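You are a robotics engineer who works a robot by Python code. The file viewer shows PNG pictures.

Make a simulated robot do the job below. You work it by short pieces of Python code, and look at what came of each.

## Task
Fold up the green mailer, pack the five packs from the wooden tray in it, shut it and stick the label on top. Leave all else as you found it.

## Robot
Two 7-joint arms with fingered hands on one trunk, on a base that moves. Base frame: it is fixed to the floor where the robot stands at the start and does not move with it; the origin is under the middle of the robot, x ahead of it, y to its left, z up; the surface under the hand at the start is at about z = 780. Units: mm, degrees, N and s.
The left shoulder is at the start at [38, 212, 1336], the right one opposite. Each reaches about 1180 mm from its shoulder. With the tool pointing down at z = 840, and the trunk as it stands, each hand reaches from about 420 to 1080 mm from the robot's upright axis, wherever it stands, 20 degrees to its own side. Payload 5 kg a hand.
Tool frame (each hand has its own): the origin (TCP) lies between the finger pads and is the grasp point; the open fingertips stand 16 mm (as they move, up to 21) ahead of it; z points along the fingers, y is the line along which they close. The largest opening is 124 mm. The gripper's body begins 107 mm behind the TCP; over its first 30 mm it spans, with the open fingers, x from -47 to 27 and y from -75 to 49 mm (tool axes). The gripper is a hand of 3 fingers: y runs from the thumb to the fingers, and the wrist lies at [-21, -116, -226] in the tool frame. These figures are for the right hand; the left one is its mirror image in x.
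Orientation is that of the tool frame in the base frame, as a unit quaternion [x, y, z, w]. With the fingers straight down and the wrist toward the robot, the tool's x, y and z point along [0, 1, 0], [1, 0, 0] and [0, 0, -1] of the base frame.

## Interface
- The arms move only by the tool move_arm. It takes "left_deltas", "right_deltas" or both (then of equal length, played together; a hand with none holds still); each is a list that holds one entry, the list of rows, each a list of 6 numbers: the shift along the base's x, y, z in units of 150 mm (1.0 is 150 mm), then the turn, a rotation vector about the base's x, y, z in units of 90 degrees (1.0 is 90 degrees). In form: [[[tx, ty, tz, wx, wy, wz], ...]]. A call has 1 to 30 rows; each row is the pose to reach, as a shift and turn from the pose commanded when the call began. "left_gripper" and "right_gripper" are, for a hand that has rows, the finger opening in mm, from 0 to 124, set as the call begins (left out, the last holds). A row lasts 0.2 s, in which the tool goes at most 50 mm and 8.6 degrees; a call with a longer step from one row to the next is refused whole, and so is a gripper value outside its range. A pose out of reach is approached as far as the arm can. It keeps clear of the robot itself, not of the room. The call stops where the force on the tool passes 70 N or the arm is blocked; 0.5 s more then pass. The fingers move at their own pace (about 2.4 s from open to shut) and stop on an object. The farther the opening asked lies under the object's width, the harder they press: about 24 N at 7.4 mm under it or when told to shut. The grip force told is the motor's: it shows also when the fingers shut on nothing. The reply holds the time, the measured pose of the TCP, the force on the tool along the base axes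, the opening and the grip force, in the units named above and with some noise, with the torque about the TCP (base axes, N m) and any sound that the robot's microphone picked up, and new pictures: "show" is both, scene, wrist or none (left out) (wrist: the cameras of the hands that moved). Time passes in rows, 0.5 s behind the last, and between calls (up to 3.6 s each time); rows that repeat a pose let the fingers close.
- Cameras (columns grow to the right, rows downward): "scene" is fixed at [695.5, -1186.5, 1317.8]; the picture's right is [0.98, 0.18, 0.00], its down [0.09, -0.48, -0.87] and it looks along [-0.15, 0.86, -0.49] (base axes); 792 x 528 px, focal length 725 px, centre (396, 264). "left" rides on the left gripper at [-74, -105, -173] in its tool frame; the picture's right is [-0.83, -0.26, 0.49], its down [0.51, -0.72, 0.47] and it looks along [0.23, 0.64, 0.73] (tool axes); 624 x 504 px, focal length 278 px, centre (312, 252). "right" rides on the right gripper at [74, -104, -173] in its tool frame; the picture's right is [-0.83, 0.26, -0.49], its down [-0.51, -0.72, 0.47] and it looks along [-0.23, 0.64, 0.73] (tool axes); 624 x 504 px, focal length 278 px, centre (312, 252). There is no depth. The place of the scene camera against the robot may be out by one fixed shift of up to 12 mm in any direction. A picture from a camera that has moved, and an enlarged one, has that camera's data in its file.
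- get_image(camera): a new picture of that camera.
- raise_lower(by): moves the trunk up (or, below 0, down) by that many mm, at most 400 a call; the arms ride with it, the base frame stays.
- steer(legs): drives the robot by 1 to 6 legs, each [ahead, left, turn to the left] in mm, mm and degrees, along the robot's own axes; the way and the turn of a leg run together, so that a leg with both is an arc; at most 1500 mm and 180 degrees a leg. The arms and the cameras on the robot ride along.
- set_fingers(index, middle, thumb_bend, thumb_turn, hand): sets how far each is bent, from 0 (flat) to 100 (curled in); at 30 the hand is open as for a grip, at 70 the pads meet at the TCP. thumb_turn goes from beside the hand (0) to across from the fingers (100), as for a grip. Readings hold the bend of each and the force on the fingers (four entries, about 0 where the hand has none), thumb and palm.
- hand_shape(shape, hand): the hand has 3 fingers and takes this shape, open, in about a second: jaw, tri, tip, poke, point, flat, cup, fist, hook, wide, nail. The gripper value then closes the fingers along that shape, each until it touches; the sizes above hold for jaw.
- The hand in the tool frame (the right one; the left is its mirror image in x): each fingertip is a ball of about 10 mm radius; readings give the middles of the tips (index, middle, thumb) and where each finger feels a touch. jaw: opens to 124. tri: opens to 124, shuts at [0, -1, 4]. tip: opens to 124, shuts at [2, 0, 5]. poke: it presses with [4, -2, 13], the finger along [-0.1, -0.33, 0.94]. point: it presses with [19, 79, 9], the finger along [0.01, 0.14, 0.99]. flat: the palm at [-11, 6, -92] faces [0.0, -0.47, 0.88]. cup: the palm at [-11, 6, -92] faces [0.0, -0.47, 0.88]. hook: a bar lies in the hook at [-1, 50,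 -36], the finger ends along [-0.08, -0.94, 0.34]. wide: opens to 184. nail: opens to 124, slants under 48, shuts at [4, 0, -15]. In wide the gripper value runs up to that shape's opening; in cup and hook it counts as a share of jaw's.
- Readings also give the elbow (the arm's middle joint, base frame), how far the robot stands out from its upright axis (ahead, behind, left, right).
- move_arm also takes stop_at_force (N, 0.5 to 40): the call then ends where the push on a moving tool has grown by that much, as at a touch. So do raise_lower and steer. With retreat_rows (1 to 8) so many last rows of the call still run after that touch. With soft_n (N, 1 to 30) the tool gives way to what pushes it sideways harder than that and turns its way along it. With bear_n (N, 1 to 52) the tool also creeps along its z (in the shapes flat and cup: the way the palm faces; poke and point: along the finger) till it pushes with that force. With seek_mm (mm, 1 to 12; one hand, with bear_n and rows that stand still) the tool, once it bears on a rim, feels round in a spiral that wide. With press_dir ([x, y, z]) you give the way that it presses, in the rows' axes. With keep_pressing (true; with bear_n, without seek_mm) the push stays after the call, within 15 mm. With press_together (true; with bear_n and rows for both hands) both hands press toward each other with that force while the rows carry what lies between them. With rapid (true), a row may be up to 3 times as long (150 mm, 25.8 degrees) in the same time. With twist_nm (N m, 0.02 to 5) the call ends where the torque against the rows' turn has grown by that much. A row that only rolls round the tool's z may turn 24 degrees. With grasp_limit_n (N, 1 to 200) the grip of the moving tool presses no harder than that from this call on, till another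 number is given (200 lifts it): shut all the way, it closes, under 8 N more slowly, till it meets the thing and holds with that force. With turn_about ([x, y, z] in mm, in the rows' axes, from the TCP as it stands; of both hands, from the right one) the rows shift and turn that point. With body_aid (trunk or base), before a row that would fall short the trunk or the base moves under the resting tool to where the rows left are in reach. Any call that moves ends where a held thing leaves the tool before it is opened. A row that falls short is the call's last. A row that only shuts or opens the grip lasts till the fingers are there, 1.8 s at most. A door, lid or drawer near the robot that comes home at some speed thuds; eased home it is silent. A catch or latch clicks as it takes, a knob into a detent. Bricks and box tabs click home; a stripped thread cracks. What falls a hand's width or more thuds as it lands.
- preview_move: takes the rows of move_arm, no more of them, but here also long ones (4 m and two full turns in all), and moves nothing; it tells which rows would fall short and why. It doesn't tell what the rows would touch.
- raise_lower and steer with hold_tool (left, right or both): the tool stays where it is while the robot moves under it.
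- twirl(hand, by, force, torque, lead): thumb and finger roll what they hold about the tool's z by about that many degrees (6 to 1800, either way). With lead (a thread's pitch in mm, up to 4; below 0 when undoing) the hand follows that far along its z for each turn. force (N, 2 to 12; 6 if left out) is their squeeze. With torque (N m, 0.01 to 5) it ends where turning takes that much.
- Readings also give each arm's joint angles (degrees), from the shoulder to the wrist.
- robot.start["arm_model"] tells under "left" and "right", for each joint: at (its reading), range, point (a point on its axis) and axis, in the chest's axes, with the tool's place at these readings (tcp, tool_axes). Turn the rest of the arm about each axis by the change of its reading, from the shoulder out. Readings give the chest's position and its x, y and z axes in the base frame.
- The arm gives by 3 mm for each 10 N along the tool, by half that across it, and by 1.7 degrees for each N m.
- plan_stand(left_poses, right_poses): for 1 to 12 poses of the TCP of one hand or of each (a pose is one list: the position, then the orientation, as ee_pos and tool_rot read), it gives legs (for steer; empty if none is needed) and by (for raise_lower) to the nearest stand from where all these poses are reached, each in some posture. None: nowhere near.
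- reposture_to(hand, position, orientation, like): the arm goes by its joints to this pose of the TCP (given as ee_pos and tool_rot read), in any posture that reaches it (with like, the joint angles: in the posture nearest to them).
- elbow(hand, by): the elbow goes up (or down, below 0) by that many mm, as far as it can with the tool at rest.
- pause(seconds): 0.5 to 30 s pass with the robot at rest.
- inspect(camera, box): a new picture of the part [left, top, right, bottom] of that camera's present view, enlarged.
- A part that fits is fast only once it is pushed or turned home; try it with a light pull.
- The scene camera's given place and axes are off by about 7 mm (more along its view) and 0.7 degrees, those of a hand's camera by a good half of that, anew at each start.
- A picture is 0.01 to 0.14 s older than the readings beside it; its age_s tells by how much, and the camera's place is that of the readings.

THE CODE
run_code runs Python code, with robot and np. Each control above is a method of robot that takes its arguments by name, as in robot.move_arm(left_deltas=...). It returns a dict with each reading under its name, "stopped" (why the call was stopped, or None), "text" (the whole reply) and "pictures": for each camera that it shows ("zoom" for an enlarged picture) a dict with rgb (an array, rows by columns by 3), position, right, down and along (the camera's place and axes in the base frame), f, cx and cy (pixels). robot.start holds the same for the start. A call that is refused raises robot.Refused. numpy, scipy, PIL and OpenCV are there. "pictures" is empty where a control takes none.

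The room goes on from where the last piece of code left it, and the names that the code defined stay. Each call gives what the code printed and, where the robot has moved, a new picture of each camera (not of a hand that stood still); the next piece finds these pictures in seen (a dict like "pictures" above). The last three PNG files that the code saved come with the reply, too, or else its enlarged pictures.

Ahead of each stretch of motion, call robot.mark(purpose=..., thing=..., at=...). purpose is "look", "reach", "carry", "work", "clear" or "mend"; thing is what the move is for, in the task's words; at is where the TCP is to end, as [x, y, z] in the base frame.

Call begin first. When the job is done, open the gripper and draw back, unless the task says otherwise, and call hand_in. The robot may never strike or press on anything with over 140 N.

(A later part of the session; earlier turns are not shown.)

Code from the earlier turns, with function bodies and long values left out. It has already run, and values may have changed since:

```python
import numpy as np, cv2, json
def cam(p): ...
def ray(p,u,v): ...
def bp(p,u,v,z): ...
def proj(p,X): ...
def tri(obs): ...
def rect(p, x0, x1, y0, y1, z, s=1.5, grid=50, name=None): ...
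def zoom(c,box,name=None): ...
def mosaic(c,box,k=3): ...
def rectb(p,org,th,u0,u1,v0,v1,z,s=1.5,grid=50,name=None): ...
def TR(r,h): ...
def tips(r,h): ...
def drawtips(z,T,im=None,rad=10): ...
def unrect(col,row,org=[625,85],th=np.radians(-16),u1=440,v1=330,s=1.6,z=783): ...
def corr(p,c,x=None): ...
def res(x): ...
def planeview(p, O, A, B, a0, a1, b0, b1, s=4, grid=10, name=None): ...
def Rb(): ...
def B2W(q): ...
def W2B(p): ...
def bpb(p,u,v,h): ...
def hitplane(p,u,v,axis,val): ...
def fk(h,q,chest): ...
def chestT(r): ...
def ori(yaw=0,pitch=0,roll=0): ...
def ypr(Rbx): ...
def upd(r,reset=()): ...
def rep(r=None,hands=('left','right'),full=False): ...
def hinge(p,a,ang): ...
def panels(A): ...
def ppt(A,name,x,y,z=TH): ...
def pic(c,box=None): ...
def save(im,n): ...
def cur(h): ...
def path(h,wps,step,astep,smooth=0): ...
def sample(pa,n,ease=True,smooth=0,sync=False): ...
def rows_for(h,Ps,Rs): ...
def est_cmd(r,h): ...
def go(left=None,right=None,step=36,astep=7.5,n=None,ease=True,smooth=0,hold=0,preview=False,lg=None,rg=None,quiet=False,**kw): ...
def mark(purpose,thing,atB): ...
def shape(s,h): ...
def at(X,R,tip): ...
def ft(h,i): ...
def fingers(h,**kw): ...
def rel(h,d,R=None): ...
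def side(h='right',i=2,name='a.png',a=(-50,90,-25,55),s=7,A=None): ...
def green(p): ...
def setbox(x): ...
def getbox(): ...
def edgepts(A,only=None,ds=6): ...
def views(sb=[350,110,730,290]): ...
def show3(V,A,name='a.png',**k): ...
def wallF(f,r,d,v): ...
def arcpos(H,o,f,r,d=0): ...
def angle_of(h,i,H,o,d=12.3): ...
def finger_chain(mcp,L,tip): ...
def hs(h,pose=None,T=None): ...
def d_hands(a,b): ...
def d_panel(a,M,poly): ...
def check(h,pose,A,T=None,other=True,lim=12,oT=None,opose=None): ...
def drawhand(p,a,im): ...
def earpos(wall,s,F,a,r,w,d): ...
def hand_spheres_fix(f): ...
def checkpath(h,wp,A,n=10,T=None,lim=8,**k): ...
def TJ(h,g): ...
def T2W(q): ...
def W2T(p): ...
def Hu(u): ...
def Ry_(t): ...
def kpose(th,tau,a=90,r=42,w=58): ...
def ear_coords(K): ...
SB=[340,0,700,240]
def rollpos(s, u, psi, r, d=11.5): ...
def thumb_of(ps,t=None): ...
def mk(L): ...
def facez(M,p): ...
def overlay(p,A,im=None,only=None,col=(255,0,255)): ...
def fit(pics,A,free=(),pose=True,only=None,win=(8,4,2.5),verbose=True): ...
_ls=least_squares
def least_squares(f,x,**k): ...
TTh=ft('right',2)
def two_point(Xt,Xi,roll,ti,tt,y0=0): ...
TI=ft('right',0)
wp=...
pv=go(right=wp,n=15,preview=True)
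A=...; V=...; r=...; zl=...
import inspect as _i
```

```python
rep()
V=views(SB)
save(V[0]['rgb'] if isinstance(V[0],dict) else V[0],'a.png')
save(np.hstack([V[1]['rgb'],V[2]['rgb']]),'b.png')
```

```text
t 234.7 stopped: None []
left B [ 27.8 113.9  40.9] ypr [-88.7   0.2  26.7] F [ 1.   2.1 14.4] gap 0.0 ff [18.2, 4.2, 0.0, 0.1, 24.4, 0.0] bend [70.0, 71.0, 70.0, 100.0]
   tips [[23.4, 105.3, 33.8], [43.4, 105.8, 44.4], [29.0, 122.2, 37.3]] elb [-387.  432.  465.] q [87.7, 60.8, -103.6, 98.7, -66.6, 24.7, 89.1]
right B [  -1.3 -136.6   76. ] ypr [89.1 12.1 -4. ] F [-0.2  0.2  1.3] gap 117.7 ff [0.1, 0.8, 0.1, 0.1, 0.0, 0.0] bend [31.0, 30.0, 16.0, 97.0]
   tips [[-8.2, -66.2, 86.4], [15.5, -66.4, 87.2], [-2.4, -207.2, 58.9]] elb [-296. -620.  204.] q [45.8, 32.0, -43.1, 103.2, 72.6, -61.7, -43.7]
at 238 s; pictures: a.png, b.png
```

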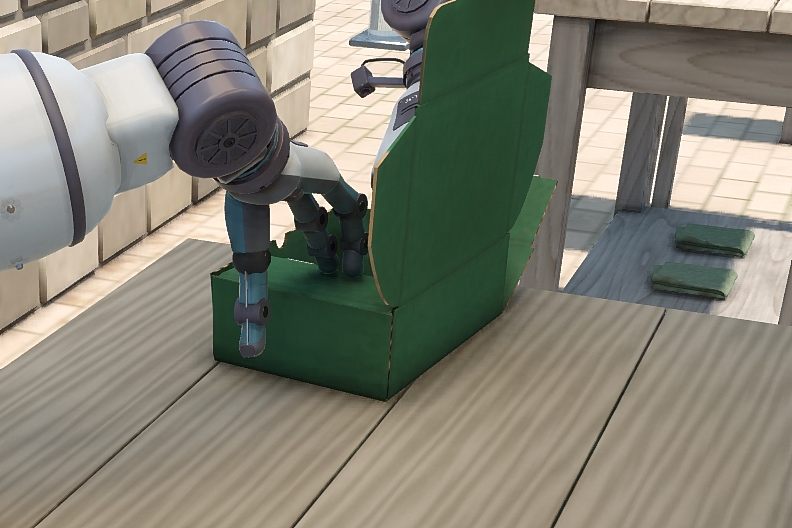

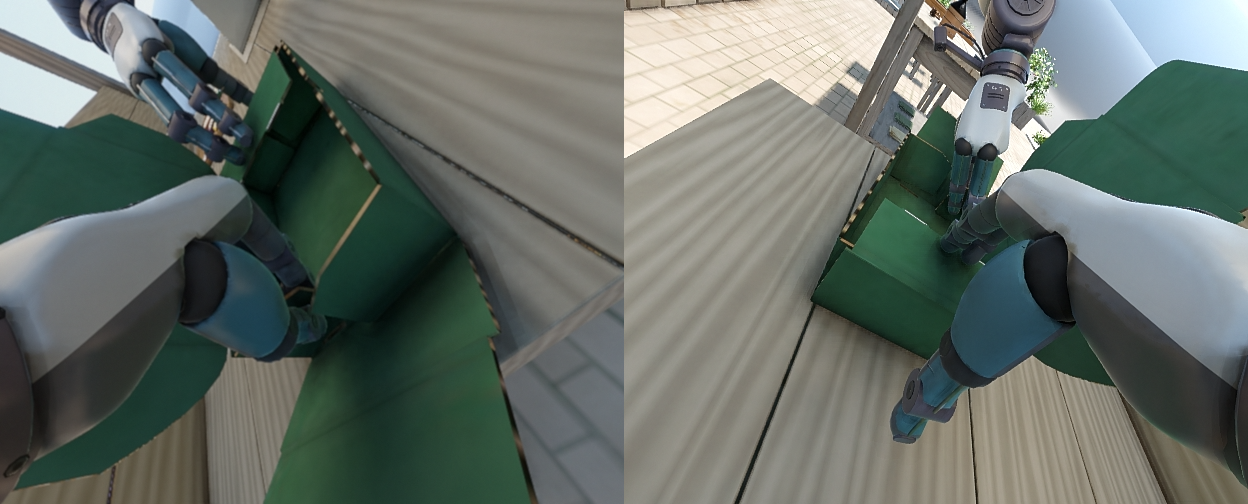

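```python
mark('work','right side wall of the mailer',(0,-126,40))
r=fingers('right',thumb_bend=65)
r=go(right=[((0,-134,74),ori(90,10,-3))],n=5,hold=1)
```

```text
[31.0, 30.0, 44.0, 98.0] [[8.5, 71.8, 4.0], [-14.8, 72.2, 4.9], [7.1, -20.5, 4.7]] [0.0, 1.3, 0.0, 0.0, 0.0, 0.0] None
t 241.0 stopped: None []
right B [  -1.2 -135.9   74.9] ypr [89.6 10.2 -2.8] F [-0.   0.3  1.8] gap 75.1 ff [0.0, 1.9, 0.0, 0.1, 0.0, 0.1] bend [31.0, 30.0, 47.0, 98.0]
   tips [[-9.0, -64.4, 83.3], [15.5, -65.8, 82.5], [-7.6, -153.6, 67.2]] elb [-286. -613.  208.] q [47.3, 31.3, -44.2, 102.2, 72.3, -63.9, -42.8]
TEXT: ["right joints allow a turn about the tool's z of: [170.0, -160.0]"]
at 241 s; pictures: scene, right
```

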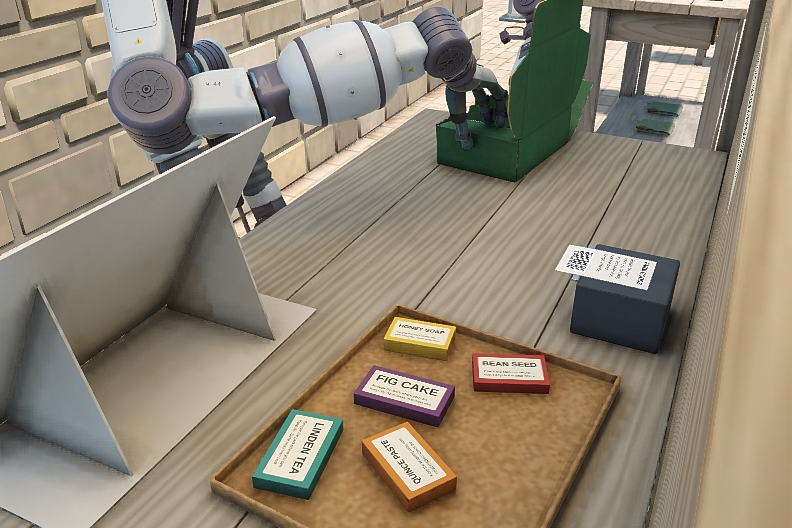

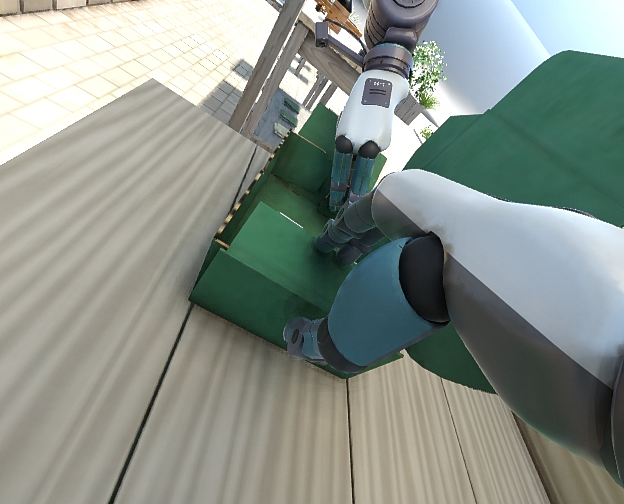

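```python
r=go(right=[((0,-127,72),ori(90,5,-1))],n=4,stop_at_force=15)
r=fingers('right',index=43,middle=43)
r=go(right=[((0,-124,56),ori(90,1,0))],n=5,stop_at_force=15)
V=views(SB);save(V[0]['rgb'],'a.png');save(np.hstack([V[1]['rgb'],V[2]['rgb']]),'b.png')
```

```text
t 242.3 stopped: None []
right B [  -0.6 -128.    72.3] ypr [89.9  5.3 -0.9] F [-0.6  0.9  2.6] gap 75.2 ff [0.0, 1.6, 0.1, 0.0, 0.1, 0.0] bend [31.0, 30.0, 47.0, 98.0]
   tips [[-8.8, -56.1, 74.9], [15.7, -55.7, 74.6], [-7.1, -146.3, 66.4]] elb [-266. -599.  214.] q [50.3, 29.6, -46.6, 100.7, 69.9, -68.1, -39.1]
TEXT: ["right joints allow a turn about the tool's z of: [160.0, -160.0]"]
[39.0, 37.0, 49.0, 98.0] [[8.8, 56.6, 4.7], [-15.5, 59.6, 5.4], [6.5, -18.8, 4.1]] [0.7, 2.3, 0.0, 0.0, 0.1, 0.0] None
t 245.1 stopped: None []
right B [  -0.6 -125.1   56.8] ypr [89.5  1.7  0.1] F [0.7 0.3 2.4] gap 62.3 ff [0.1, 2.5, 0.0, 0.0, 0.3, 0.0] bend [39.0, 41.0, 65.0, 99.0]
   tips [[-8.4, -66.7, 54.2], [16.0, -71.4, 52.6], [-7.3, -143.7, 52.1]] elb [-258. -586.  214.] q [51.5, 28.2, -48.7, 98.9, 67.4, -70.2, -37.2]
TEXT: ["right joints allow a turn about the tool's z of: [160.0, -160.0]"]
at 245 s; pictures: scene, right, a.png, b.png
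```

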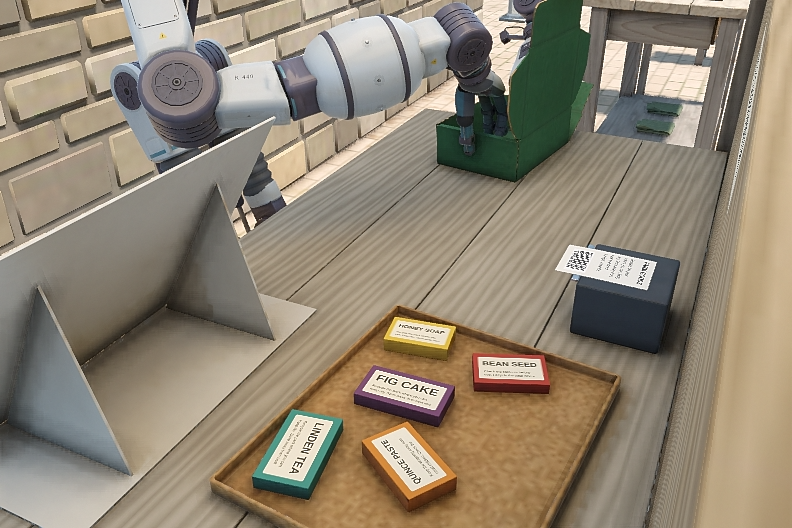

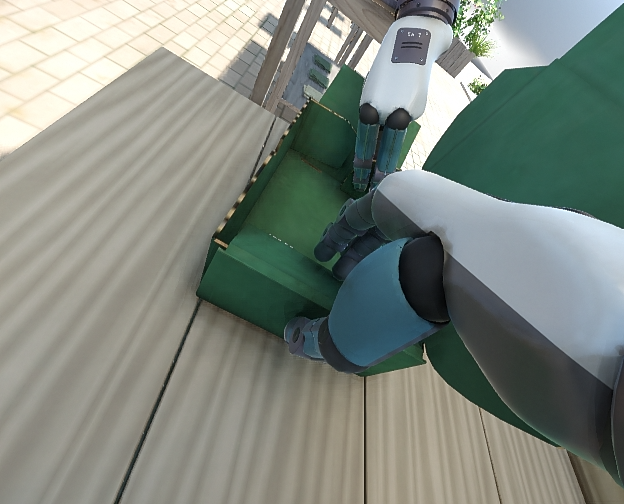

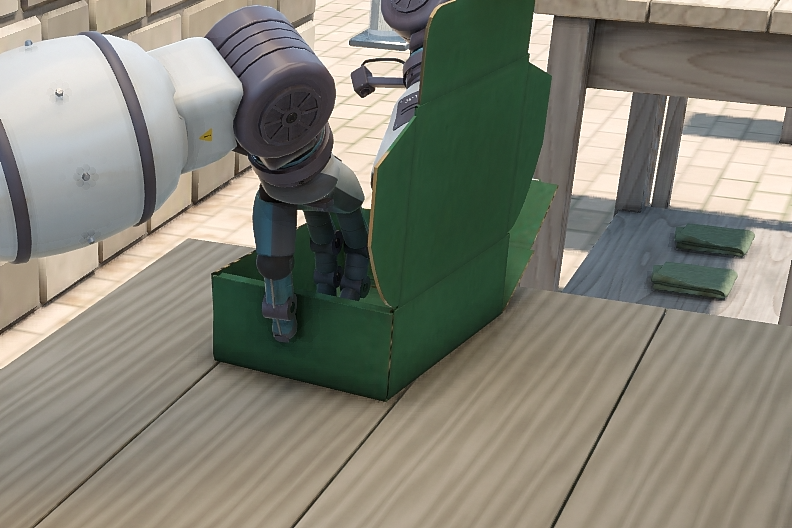

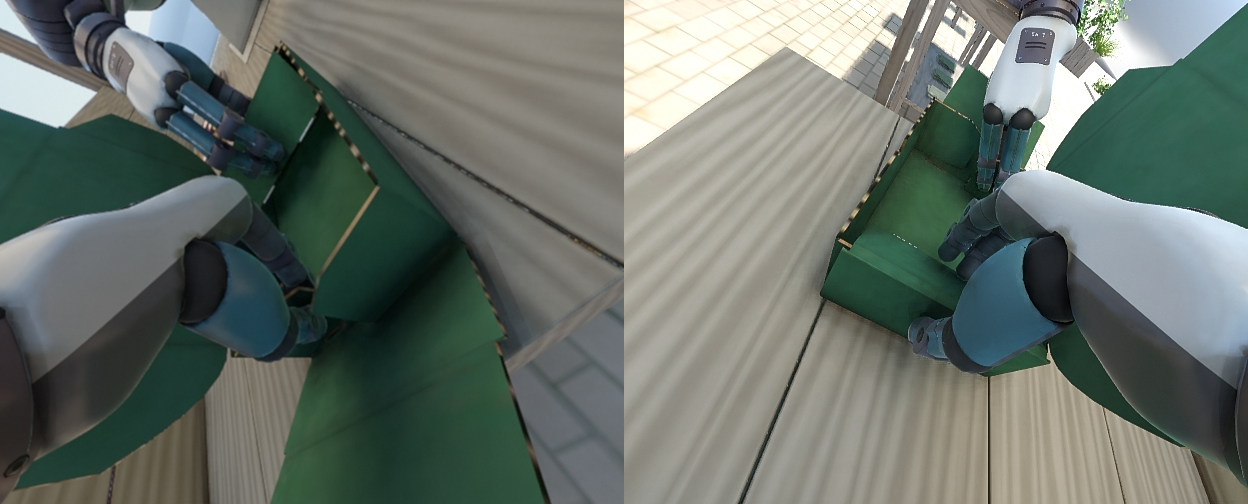

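```python
r=go(right=[((0,-123.5,51),ori(90,0,0))],n=2,grasp_limit_n=24,quiet=True)
r=fingers('right',index=68,middle=68)
print(r['text'])
r=go(right=[((0,-123.5,40),ori(90,0,0))],n=5,stop_at_force=20,hold=2)
print(r['text'])
V=views(SB);save(V[0]['rgb'],'a.png');save(np.hstack([V[1]['rgb'],V[2]['rgb']]),'b.png')
```

```text
TEXT: ["right joints allow a turn about the tool's z of: [160.0, -160.0]", 'stopped in row 1 (right hand): the held thing left the tool; the commanded pose is now the measured one']
[50.0, 53.0, 62.0, 100.0] [[11.0, 36.5, 7.9], [-14.6, 35.7, 4.6], [5.0, -17.4, 2.3]] [2.8, 0.3, 0.0, 0.1, 4.1, 0.0] None
time_s: 248.0
left_ee_pos: [734.1, 333.2, 821.4]
left_tool_rot: [0.955, -0.186, 0.226, 0.046]
left_force: [2.4, 0.5, 13.2]
left_mean force: [1.53, 1.3, 14.11]
left_still pressing with: 14
left_wrist_torque: [-0.06, 0.0, 0.11]
left_finger_gap: 0.0
left_finger_force: 23.9
left_shape: jaw
left_bend: [70.0, 71.0, 70.0, 100.0]
left_finger forces: [17.9, 4.4, 0.0, 0.0, 24.0, 0.0]
left_fingertips: [[-7.3, 8.4, 4.3], [14.8, 7.3, 3.6], [-0.4, -8.3, 3.8]]
left_touch: [[-7.5, 2.8, 4.4], [14.0, 0.7, 2.9], [0.2, -1.0, 2.6]]
left_joint angles: [87.7, 60.8, -103.6, 98.7, -66.7, 24.7, 89.1]
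left_elbow: [479.3, 789.9, 1245.1]
right_ee_pos: [613.3, 126.0, 837.4]
right_tool_rot: [0.207, 0.978, 0.014, 0.002]
right_force: [-0.7, 0.1, -0.8]
right_mean force: [-1.26, -0.39, 0.03]
right_wrist_torque: [0.07, -0.05, -0.01]
right_finger_gap: 39.8
right_finger_force: 4.0
right_shape: fingers
right_bend: [50.0, 53.0, 62.0, 100.0]
right_finger forces: [2.8, 0.3, 0.0, 0.1, 4.1, 0.0]
right_fingertips: [[11.0, 36.5, 7.9], [-14.6, 35.7, 4.6], [5.0, -17.4, 2.3]]
right_touch: [[10.9, 31.3, 12.8], [-16.1, 28.9, 11.3], [4.5, -7.9, 2.2]]
right_joint angles: [51.5, 28.2, -48.8, 99.1, 67.2, -70.2, -37.0]
right_elbow: [194.8, -195.3, 994.9]
trunk travel left (down, up): [-520.0, 44.0]
robot x, y, heading: [25.6, 289.4, -17.5]
stands out: [694.0, 260.0, 698.0, 508.0]
chest position: [40.4, 285.6, 1342.0]
chest axes: [[0.9169, -0.286, -0.2785], [0.2979, 0.9546, 0.0003], [0.2658, -0.0832, 0.9604]]
t 249.6 stopped: None []
right B [  -1.4 -122.7   42.2] ypr [89.7 -0.1 -0. ] F [ 1.  -3.9  5.7] gap 37.6 ff [2.8, 0.1, 0.0, 0.1, 5.7, 0.0] bend [52.0, 53.0, 62.0, 100.0]
   tips [[-12.3, -88.0, 34.1], [13.3, -87.0, 37.5], [-5.5, -139.6, 40.3]] elb [-257. -581.  212.] q [51.6, 27.6, -49.9, 97.7, 65.9, -70.3, -37.3]
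TEXT: ["right joints allow a turn about the tool's z of: [170.0, -160.0]"]
time_s: 249.6
left_ee_pos: [734.0, 333.1, 821.3]
left_tool_rot: [0.955, -0.186, 0.226, 0.046]
left_force: [3.3, 1.3, 15.0]
left_mean force: [2.36, 1.7, 14.58]
left_still pressing with: 14
left_wrist_torque: [-0.07, 0.0, 0.09]
left_finger_gap: 0.0
left_finger_force: 24.2
left_shape: jaw
left_bend: [70.0, 71.0, 70.0, 100.0]
left_finger forces: [17.9, 4.4, 0.1, 0.0, 24.0, 0.0]
left_fingertips: [[-7.3, 8.4, 4.3], [14.8, 7.3, 3.6], [-0.4, -8.3, 3.8]]
left_touch: [[-8.5, 2.5, 4.5], [14.1, -0.5, 2.6], [0.6, 0.3, 3.6]]
left_joint angles: [87.7, 60.8, -103.6, 98.6, -66.6, 24.7, 89.1]
left_elbow: [479.3, 789.9, 1245.1]
right_ee_pos: [613.6, 128.0, 822.7]
right_tool_rot: [0.205, 0.979, -0.001, 0.0]
right_force: [-0.6, -4.0, 5.7]
right_mean force: [-0.85, -3.7, 5.65]
right_wrist_torque: [0.07, 0.0, 0.02]
right_finger_gap: 37.6
right_finger_force: 4.1
right_shape: fingers
right_bend: [52.0, 53.0, 62.0, 100.0]
right_finger forces: [2.8, 0.1, 0.0, 0.1, 5.7, 0.0]
right_fingertips: [[11.0, 34.6, 8.0], [-14.6, 35.7, 4.6], [4.0, -16.9, 1.9]]
right_touch: [[10.9, 27.7, 12.9], -, [4.0, -8.3, 2.5]]
right_joint angles: [51.6, 27.6, -49.9, 97.7, 65.9, -70.3, -37.3]
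right_elbow: [196.8, -191.5, 992.7]
right joints allow a turn about the tool's z of: [170.0, -160.0]
trunk travel left (down, up): [-520.0, 44.0]
robot x, y, heading: [25.6, 289.4, -17.5]
stands out: [694.0, 260.0, 698.0, 503.0]
chest position: [39.9, 285.4, 1342.0]
chest axes: [[0.917, -0.286, -0.2781], [0.2979, 0.9546, 0.0006], [0.2653, -0.0834, 0.9606]]
at 250 s; pictures: scene, right, a.png, b.png
```

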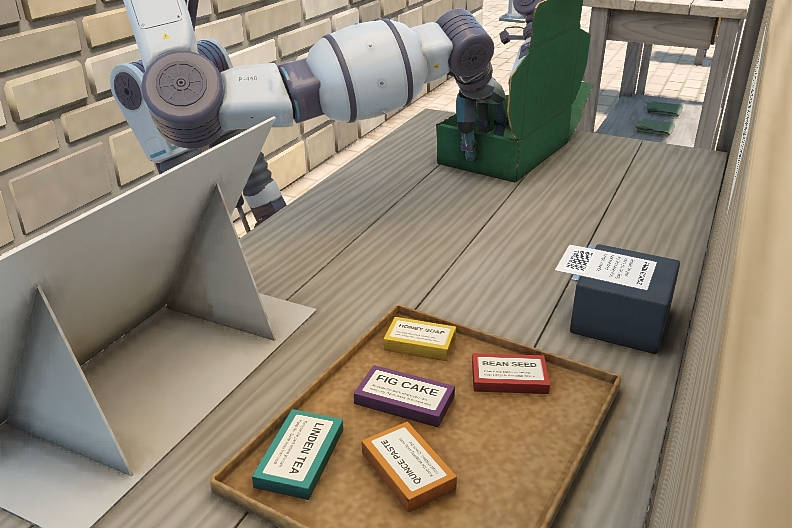

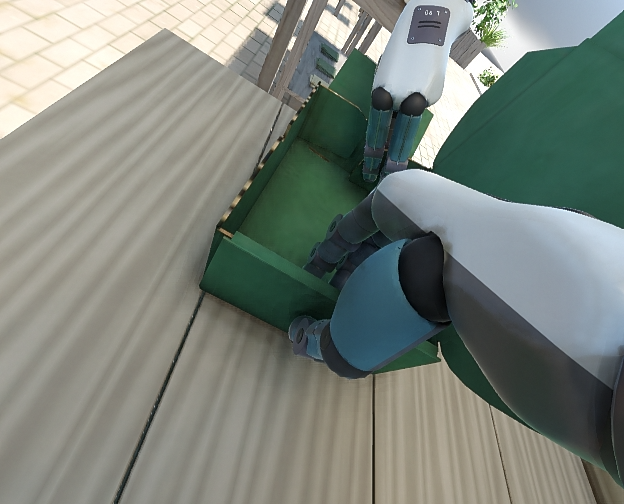

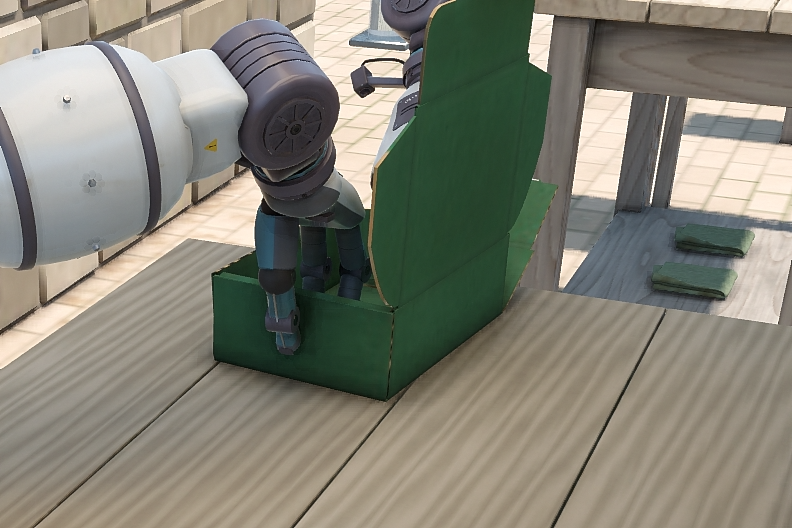

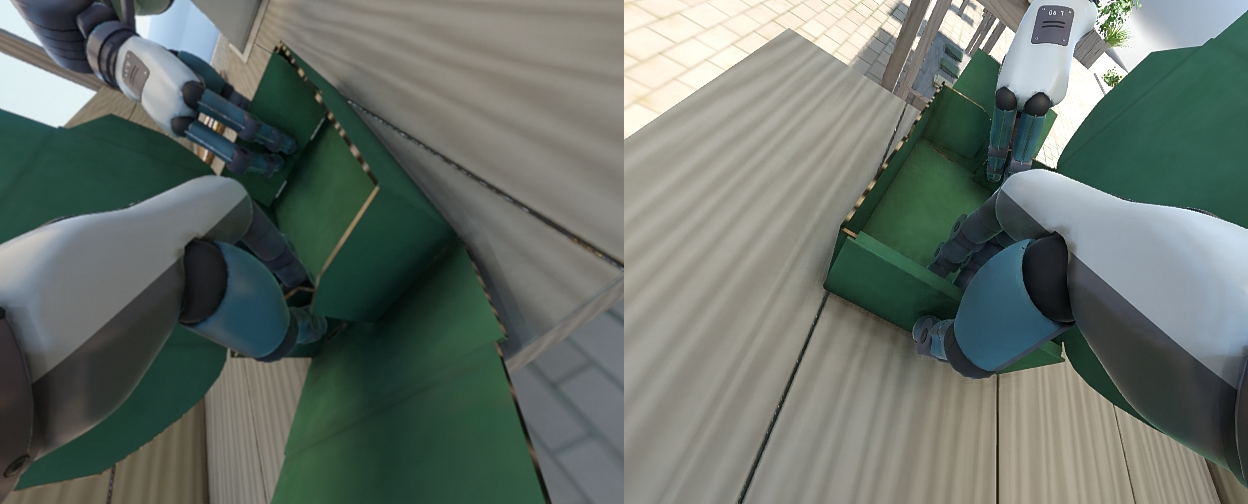

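```python
r=go(right=[((0,-125.5,37),ori(90,0,0))],n=4,hold=5,rg=0,grasp_limit_n=20)
print([l for l in r['text'].split('\n') if l.startswith('right_') and ('touch' in l or 'finger' in l or 'shape' in l)])
V=views(SB);save(V[0]['rgb'],'a.png');save(np.hstack([V[1]['rgb'],V[2]['rgb']]),'b.png')
```

```text
t 251.9 stopped: None []
right B [   2.  -124.2   38. ] ypr [89.7 -0.2 -0.3] F [-0.4 -1.6 -0.2] gap 16.6 ff [10.2, 2.5, 0.1, 0.0, 15.4, 0.0] bend [67.0, 67.0, 65.0, 100.0]
   tips [[-6.1, -109.8, 33.6], [17.7, -107.8, 36.0], [1.4, -139.3, 35.5]] elb [-256. -580.  212.] q [51.5, 27.6, -49.9, 97.2, 65.9, -70.0, -37.8]
TEXT: ["right joints allow a turn about the tool's z of: [170.0, -160.0]"]
['right_finger_gap: 16.6', 'right_finger_force: 19.8', 'right_shape: jaw', 'right_finger forces: [10.2, 2.5, 0.1, 0.0, 15.4, 0.0]', 'right_fingertips: [[8.2, 14.4, 4.3], [-15.6, 16.5, 2.0], [0.6, -15.1, 2.5]]', 'right_touch: [[8.9, 8.3, 5.8], [-15.9, 8.1, 3.7], [0.9, -7.1, 1.6]]']
at 252 s; pictures: scene, right, a.png, b.png
```

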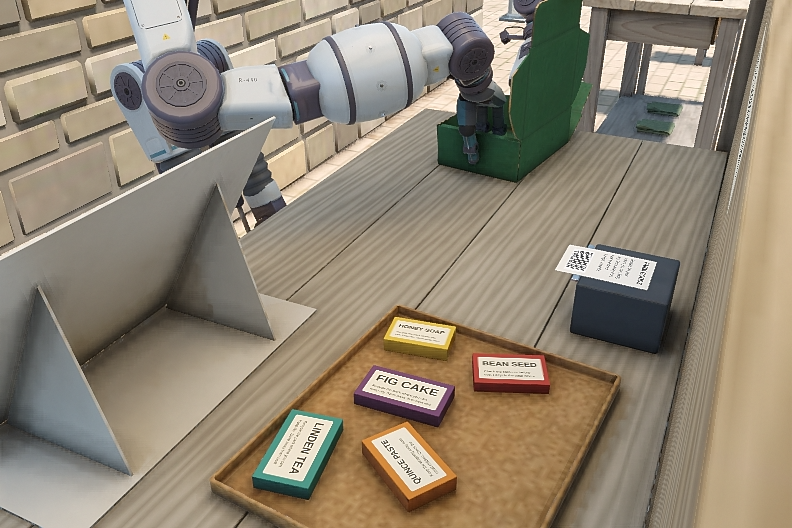

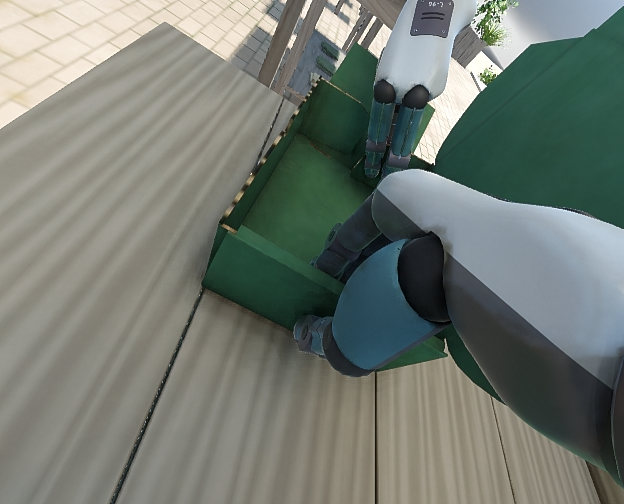

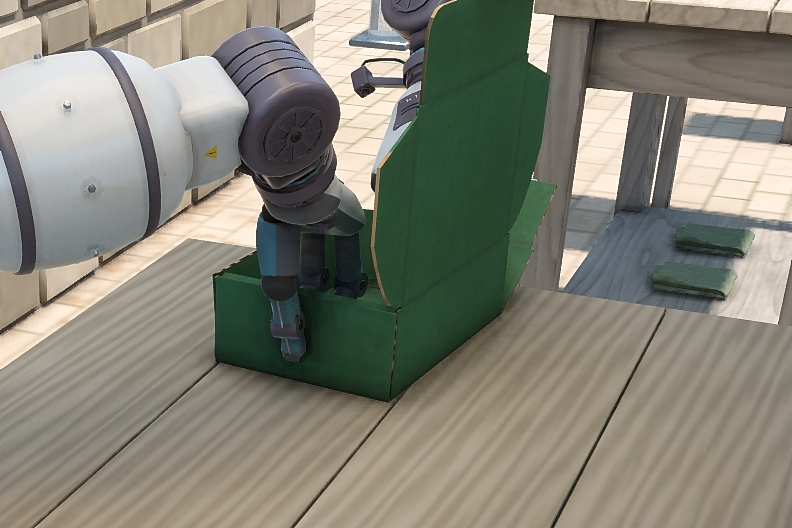

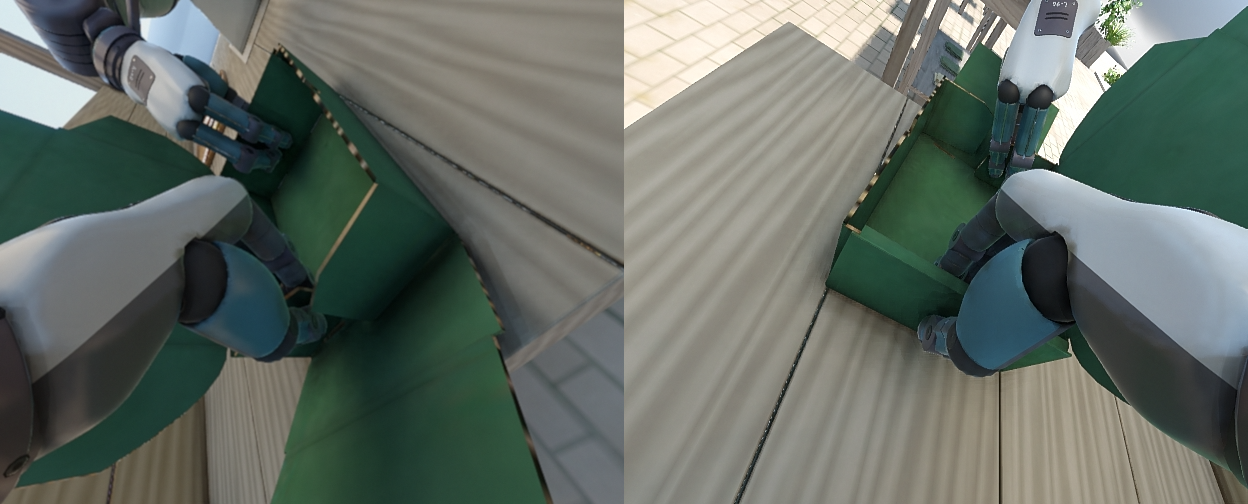

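```python
z1=pic('left',[220,40,380,220]);z2=pic('right',[190,180,350,330])
A['R']=89;A['R2']=85;A['R3']=88;A['F']=86
V=views(SB)
A=fit(V,A,free=('K','F','R','lid'),only=('F','K','R','lid','WR'))
save(np.hstack([z1['rgb'][:504,:624] if z1['rgb'].shape[0]>=504 else z1['rgb']]),'a.png');save(z2['rgb'],'b.png')
save(overlay(z1,A,only=('base','R3','slotR0','slotR1','R2')),'c.png')
```

```text
box [663.96 239.16 -22.89] {'K': 88.4, 'F': 85.4, 'R': 88.2, 'lid': 3.1} n [136, 42, 89] med 0.37
at 252 s; pictures: a.png, b.png, c.png
```

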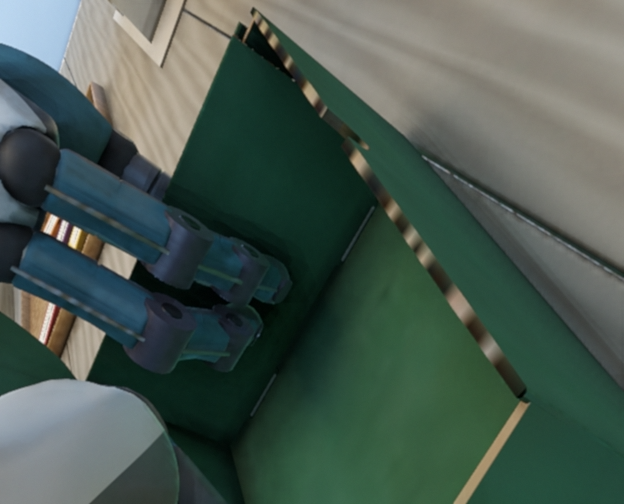

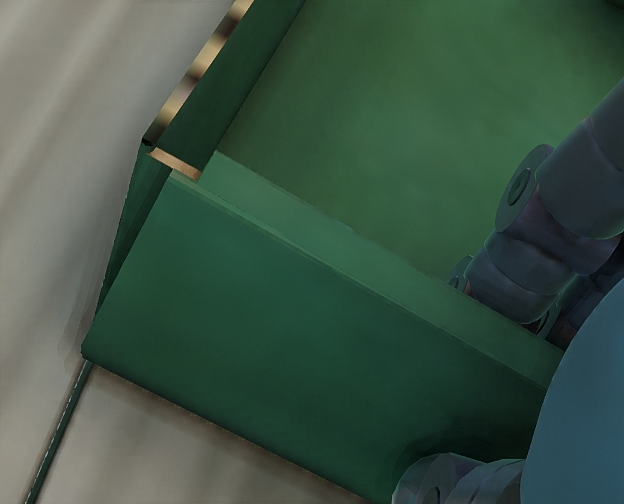

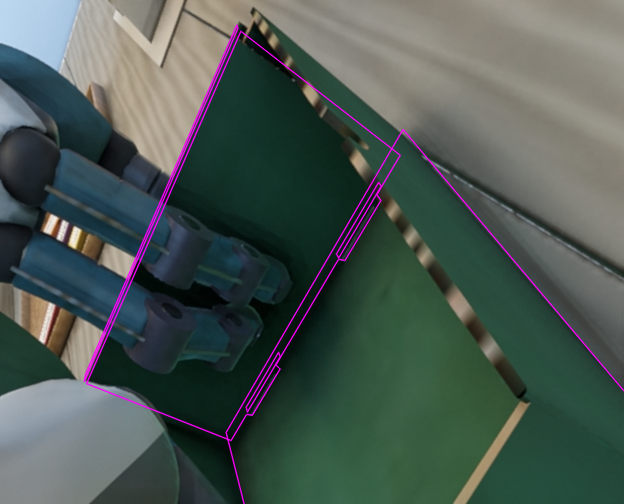

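```python
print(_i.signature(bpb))
z3=pic('left',[270,100,340,200])
save(np.clip((z3['rgb']/255.)**0.55*255,0,255).astype(np.uint8),'a.png')
for uv in [(374,207),(343,260),(275,374),(251,415)]:
    print(np.round(bpb(z1,uv,3.0),1))
print(np.round(W2B(z1['position']),1))
```

```text
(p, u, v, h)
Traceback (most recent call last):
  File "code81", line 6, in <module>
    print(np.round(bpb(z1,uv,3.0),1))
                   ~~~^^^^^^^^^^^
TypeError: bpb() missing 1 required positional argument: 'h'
at 252 s; pictures: a.png
```

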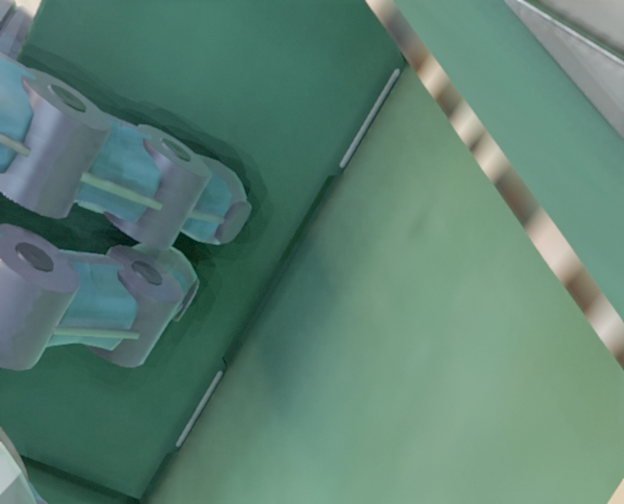

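```python
for uv in [(398,71),(343,166),(220,373),(179,444)]:
    print(np.round(bpb(z3,*uv,3.6),1))
print(np.round(W2B(z3['position']),1))
rep()
```

```text
[ -54.9 -112.7    3.6]
[ -29.7 -111.9    3.6]
[  34.  -111.6    3.6]
[  58.4 -110.9    3.6]
[-121.2  218.9  163.2]
t 251.9 stopped: None []
left B [ 27.9 114.2  40.7] ypr [-89.3   0.2  26.6] F [-0.   0.9 14. ] gap 0.0 ff [17.9, 4.9, 0.1, 0.1, 24.1, 0.1] bend [70.0, 71.0, 70.0, 100.0]
   tips [[23.4, 105.7, 33.6], [42.9, 107.1, 44.1], [29.2, 122.5, 37.1]] elb [-384.  436.  465.] q [87.7, 60.9, -103.6, 98.6, -66.6, 24.8, 89.0]
right B [   0.3 -123.6   38. ] ypr [89.2 -0.2 -0.3] F [-0.4 -1.6 -0.2] gap 16.6 ff [10.2, 2.5, 0.1, 0.0, 15.4, 0.0] bend [67.0, 67.0, 65.0, 100.0]
   tips [[-7.7, -109.1, 33.6], [16.2, -107.3, 36.0], [-0.5, -138.7, 35.5]] elb [-262. -578.  212.] q [51.5, 27.6, -49.9, 97.2, 65.9, -70.0, -37.8]
at 252 s; pictures: none, as the robot has not moved
```

```python
r=go(right=[((0,-124,20.5),ori(90,0,0))],n=4,rg=23,stop_at_force=12)
r=go(right=[((0,-125,20),ori(90,0,0))],n=2,hold=5,rg=0,grasp_limit_n=30)
print([l for l in r['text'].split('\n') if l.startswith('right_') and ('touch' in l or 'finger' in l or 'shape' in l)])
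z3=pic('left',[270,100,340,200])
save(np.clip((z3['rgb']/255.)**0.55*255,0,255).astype(np.uint8),'a.png')
```

```text
t 253.2 stopped: None []
right B [  -0.6 -123.9   20.7] ypr [89.7 -0.1 -0.2] F [0.7 1.7 0.1] gap 24.8 ff [1.1, 0.5, 0.1, 0.0, 0.5, 0.0] bend [64.0, 64.0, 62.0, 100.0]
   tips [[-9.2, -105.1, 16.0], [15.3, -104.0, 17.6], [-1.5, -141.2, 18.8]] elb [-265. -575.  209.] q [50.8, 27.2, -50.3, 95.6, 65.9, -68.8, -39.7]
TEXT: ["right joints allow a turn about the tool's z of: [170.0, -160.0]"]
t 255.1 stopped: None []
right B [   0.8 -126.6   18.9] ypr [89.6 -0.2 -0.3] F [-1.4 -3.2  0.7] gap 12.4 ff [10.2, 3.8, 0.1, 0.0, 17.8, 0.1] bend [70.0, 69.0, 66.0, 100.0]
   tips [[-7.1, -114.4, 14.9], [16.9, -113.7, 15.7], [-0.7, -138.8, 17.2]] elb [-266. -575.  210.] q [50.7, 27.4, -50.2, 95.7, 65.9, -68.9, -39.7]
TEXT: ["right joints allow a turn about the tool's z of: [170.0, -160.0]"]
['right_finger_gap: 12.4', 'right_finger_force: 24.1', 'right_shape: jaw', 'right_finger forces: [10.2, 3.8, 0.1, 0.0, 17.8, 0.1]', 'right_fingertips: [[8.0, 12.2, 3.9], [-16.0, 13.1, 3.2], [1.4, -12.2, 1.7]]', 'right_touch: [[8.4, 5.5, 4.2], [-16.6, 5.4, 2.5], [1.2, -3.8, 1.9]]']
at 255 s; pictures: scene, right, a.png
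```

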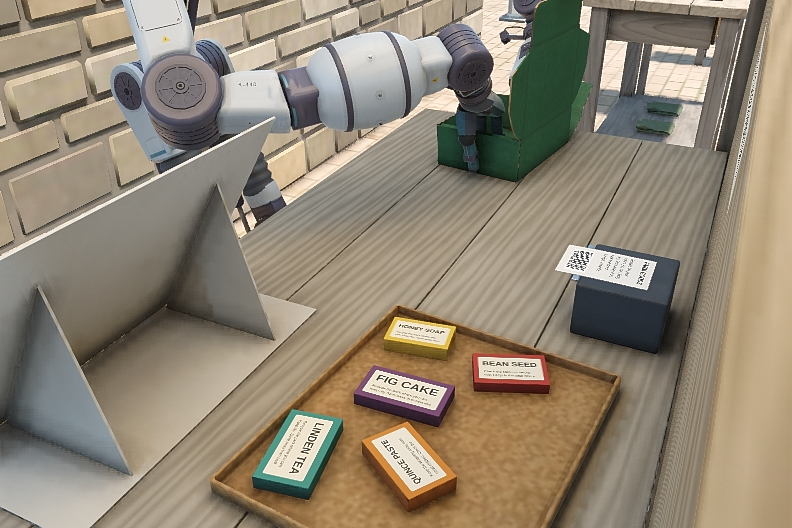

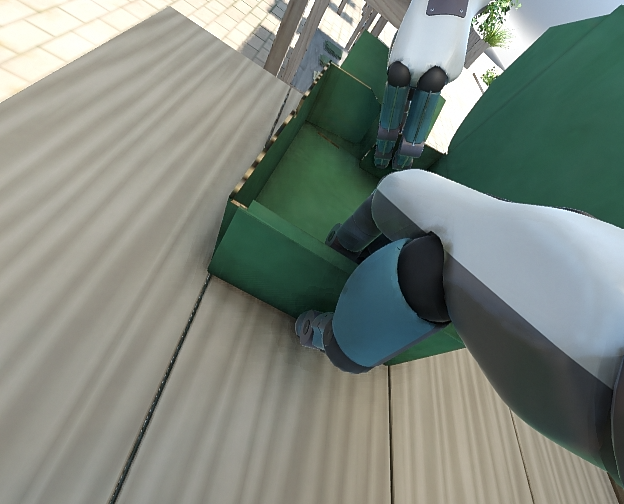

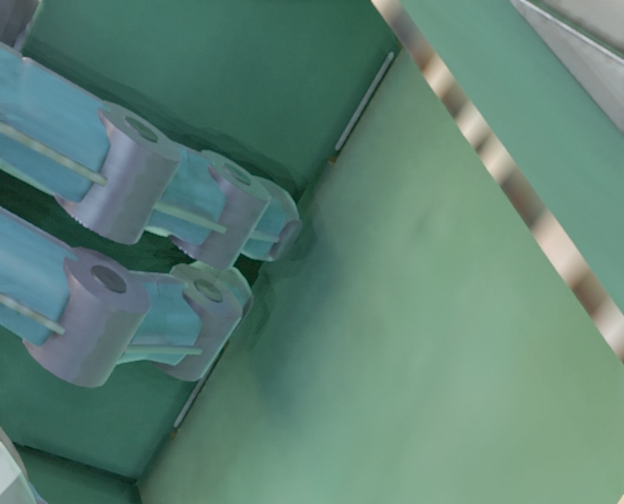

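```python
r=go(right=[((0,-125.5,14.5),ori(90,-1.5,0))],n=4,hold=2,stop_at_force=28)
print([l for l in r['text'].split('\n') if l.startswith('right_') and ('touch' in l or 'finger' in l or 'shape' in l)])
z3=pic('left',[270,100,340,200])
save(np.clip((z3['rgb']/255.)**0.55*255,0,255).astype(np.uint8),'a.png')
```

```text
t 256.4 stopped: None []
right B [  -1.7 -126.5   18.6] ypr [89.7 -1.4  0.1] F [-0.2 -3.8 10.1] gap 12.3 ff [11.7, 4.8, 0.1, 0.0, 19.7, 0.0] bend [70.0, 70.0, 67.0, 100.0]
   tips [[-9.6, -114.3, 14.4], [14.4, -113.5, 15.1], [-3.2, -138.7, 17.2]] elb [-262. -571.  209.] q [51.3, 27.0, -50.8, 95.4, 65.3, -69.7, -39.1]
TEXT: ["right joints allow a turn about the tool's z of: [170.0, -160.0]"]
['right_finger_gap: 12.3', 'right_finger_force: 24.2', 'right_shape: jaw', 'right_finger forces: [11.7, 4.8, 0.1, 0.0, 19.7, 0.0]', 'right_fingertips: [[8.0, 12.2, 3.9], [-16.0, 13.1, 3.2], [1.4, -12.2, 1.7]]', 'right_touch: [[8.3, 4.5, 4.9], [-16.6, 4.9, 2.7], [1.2, -4.0, 2.1]]']
at 256 s; pictures: scene, a.png
```

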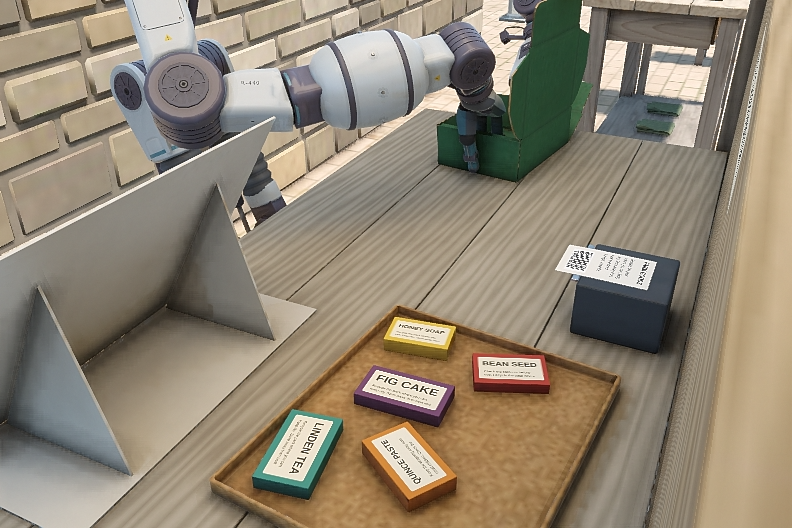

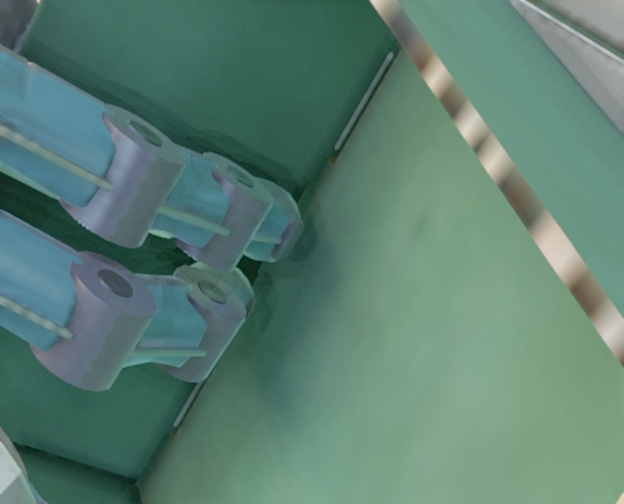

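```python
for uv in [(333,160),(175,431)]: print('slot',np.round(bpb(z3,*uv,2.0),1))
for uv in [(390,54),(337,148),(177,427)]: print('tab',np.round(bpb(z3,*uv,3.6),1))
z1=pic('left',[230,35,330,115]);z2=pic('right',[200,175,300,255]);z4=pic('left',[215,130,315,210]);z5=pic('scene',[425,100,535,190])
g=lambda z:np.clip((z['rgb']/255.)**0.6*255,0,255).astype(np.uint8)
save(np.hstack([g(z1),g(z4)]),'a.png');save(g(z2),'b.png');save(g(z5),'c.png')
```

```text
slot [ -26.9 -121.5    2. ]
slot [  60.3 -120.3    2. ]
tab [ -55.4 -120.8    3.6]
tab [ -30.5 -119.6    3.6]
tab [  57.2 -117.1    3.6]
at 256 s; pictures: a.png, b.png, c.png
```

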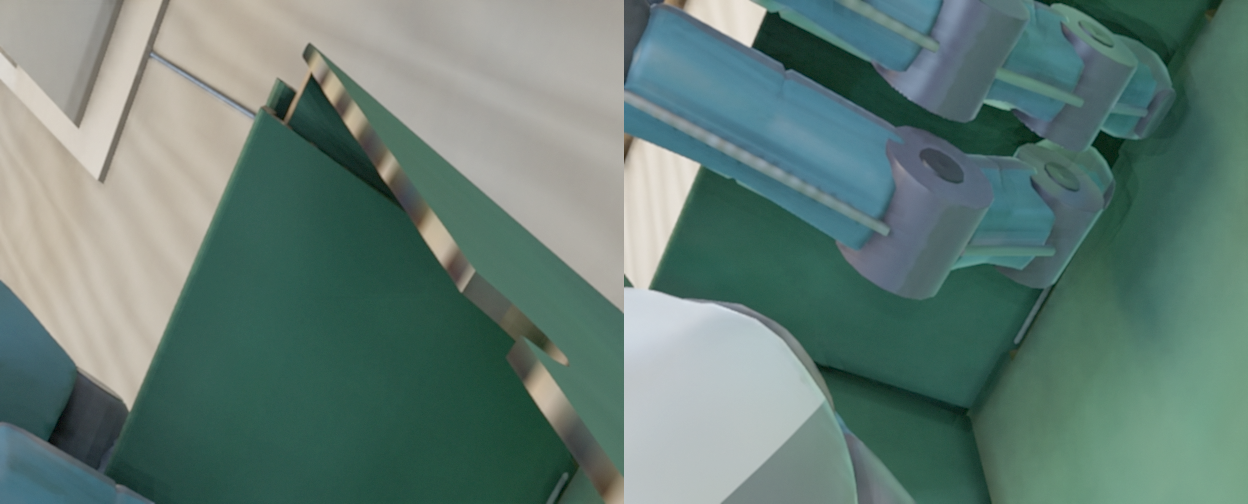

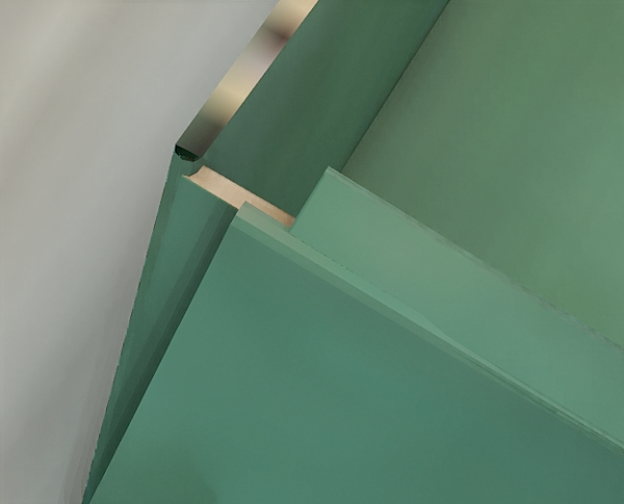

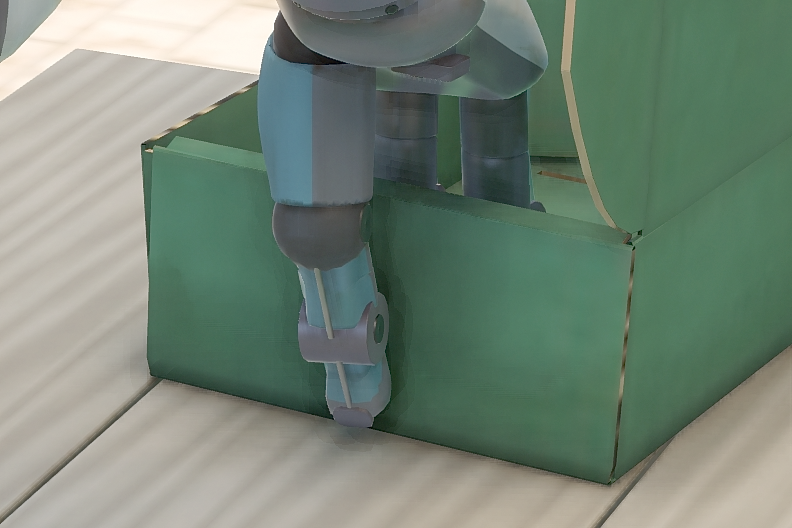

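```python
r=go(right=[((0,-126,9),ori(90,-4,0))],n=5,hold=2,stop_at_force=22)
print([l for l in r['text'].split('\n') if l.startswith('right_') and ('touch' in l or 'finger' in l or 'shape' in l)])
z3=pic('left',[270,100,340,200])
save(g(z3),'a.png')
```

```text
t 258.1 stopped: None []
right B [  -1.  -125.3   16.6] ypr [90.  -3.6 -0.5] F [-0.5 -2.9 18.6] gap 13.5 ff [14.0, 5.0, 0.2, 0.0, 20.7, 0.0] bend [70.0, 70.0, 66.0, 100.0]
   tips [[-9.6, -113.1, 13.0], [13.1, -112.9, 13.8], [-2.4, -137.6, 15.7]] elb [-258. -568.  211.] q [52.2, 26.5, -52.0, 95.2, 63.5, -71.1, -37.9]
TEXT: ["right joints allow a turn about the tool's z of: [170.0, -160.0]"]
['right_finger_gap: 13.5', 'right_finger_force: 24.3', 'right_shape: jaw', 'right_finger forces: [14.0, 5.0, 0.2, 0.0, 20.7, 0.0]', 'right_fingertips: [[8.6, 12.4, 2.7], [-14.1, 12.6, 2.1], [1.4, -12.2, 1.7]]', 'right_touch: [[9.6, 4.6, 4.5], [-16.3, 4.9, 2.8], [0.6, -3.7, 1.4]]']
at 258 s; pictures: scene, a.png
```

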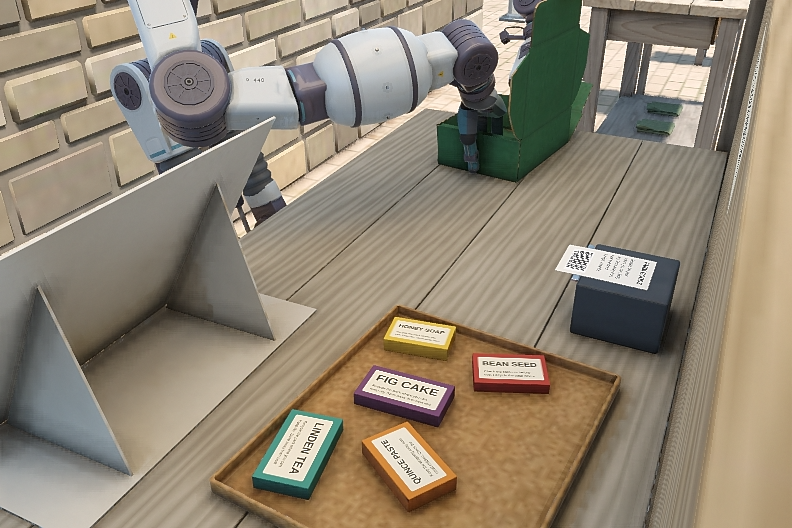

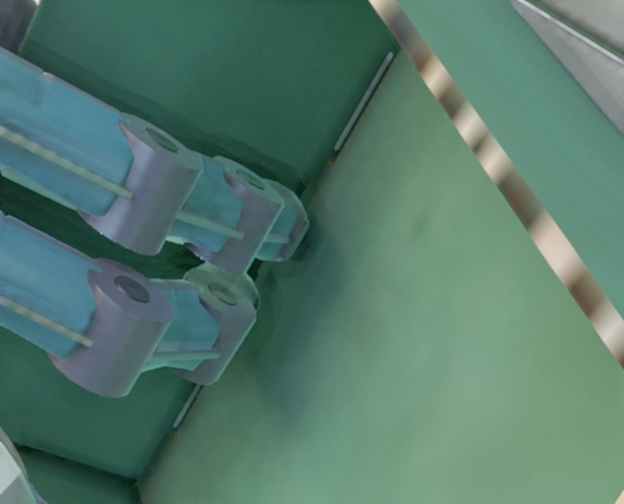

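```python
A.update(R=89.5,R2=78,R3=101.5)
POKE=np.array([-4.,-2,13])
for u,p,ro in [(-58,19,15),(-60,19,22),(-55,25,20)]:
    R_=ori(-90,p,ro);ps=at((u,-123.5,81),R_,POKE)
    print(u,p,ro,np.round(ps[0],1),np.round(R_@np.array([0.1,-.33,.94]),2),check('left',ps,A,T=[[-3,1,3],[16,-10,-50],[0,-45,-45]]))
R_=ori(-90,19,20);ps=at((-58,-123.5,95),R_,POKE)
p0,R0c=cur('left')
go(left=[(p0-R0c[:,2]*65,R0c),((-30,20,125),ori(-90,12,22)),ps],preview=True)
```

```text
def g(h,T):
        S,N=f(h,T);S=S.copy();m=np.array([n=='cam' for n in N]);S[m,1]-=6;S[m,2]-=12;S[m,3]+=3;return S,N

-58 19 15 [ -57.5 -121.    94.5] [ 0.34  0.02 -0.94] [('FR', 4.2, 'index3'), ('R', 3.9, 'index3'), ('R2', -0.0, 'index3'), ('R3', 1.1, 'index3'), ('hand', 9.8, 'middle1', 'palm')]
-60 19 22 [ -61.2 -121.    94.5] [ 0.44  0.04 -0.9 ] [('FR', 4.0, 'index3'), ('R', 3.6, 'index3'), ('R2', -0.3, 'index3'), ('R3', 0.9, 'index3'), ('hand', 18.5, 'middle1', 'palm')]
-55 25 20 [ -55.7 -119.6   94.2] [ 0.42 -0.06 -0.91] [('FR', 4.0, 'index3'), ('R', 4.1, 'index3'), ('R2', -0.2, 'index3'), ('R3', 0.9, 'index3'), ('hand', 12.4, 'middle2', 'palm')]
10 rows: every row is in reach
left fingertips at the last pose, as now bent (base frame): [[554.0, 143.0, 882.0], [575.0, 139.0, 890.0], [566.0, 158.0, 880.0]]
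at 258 s; pictures: scene
```

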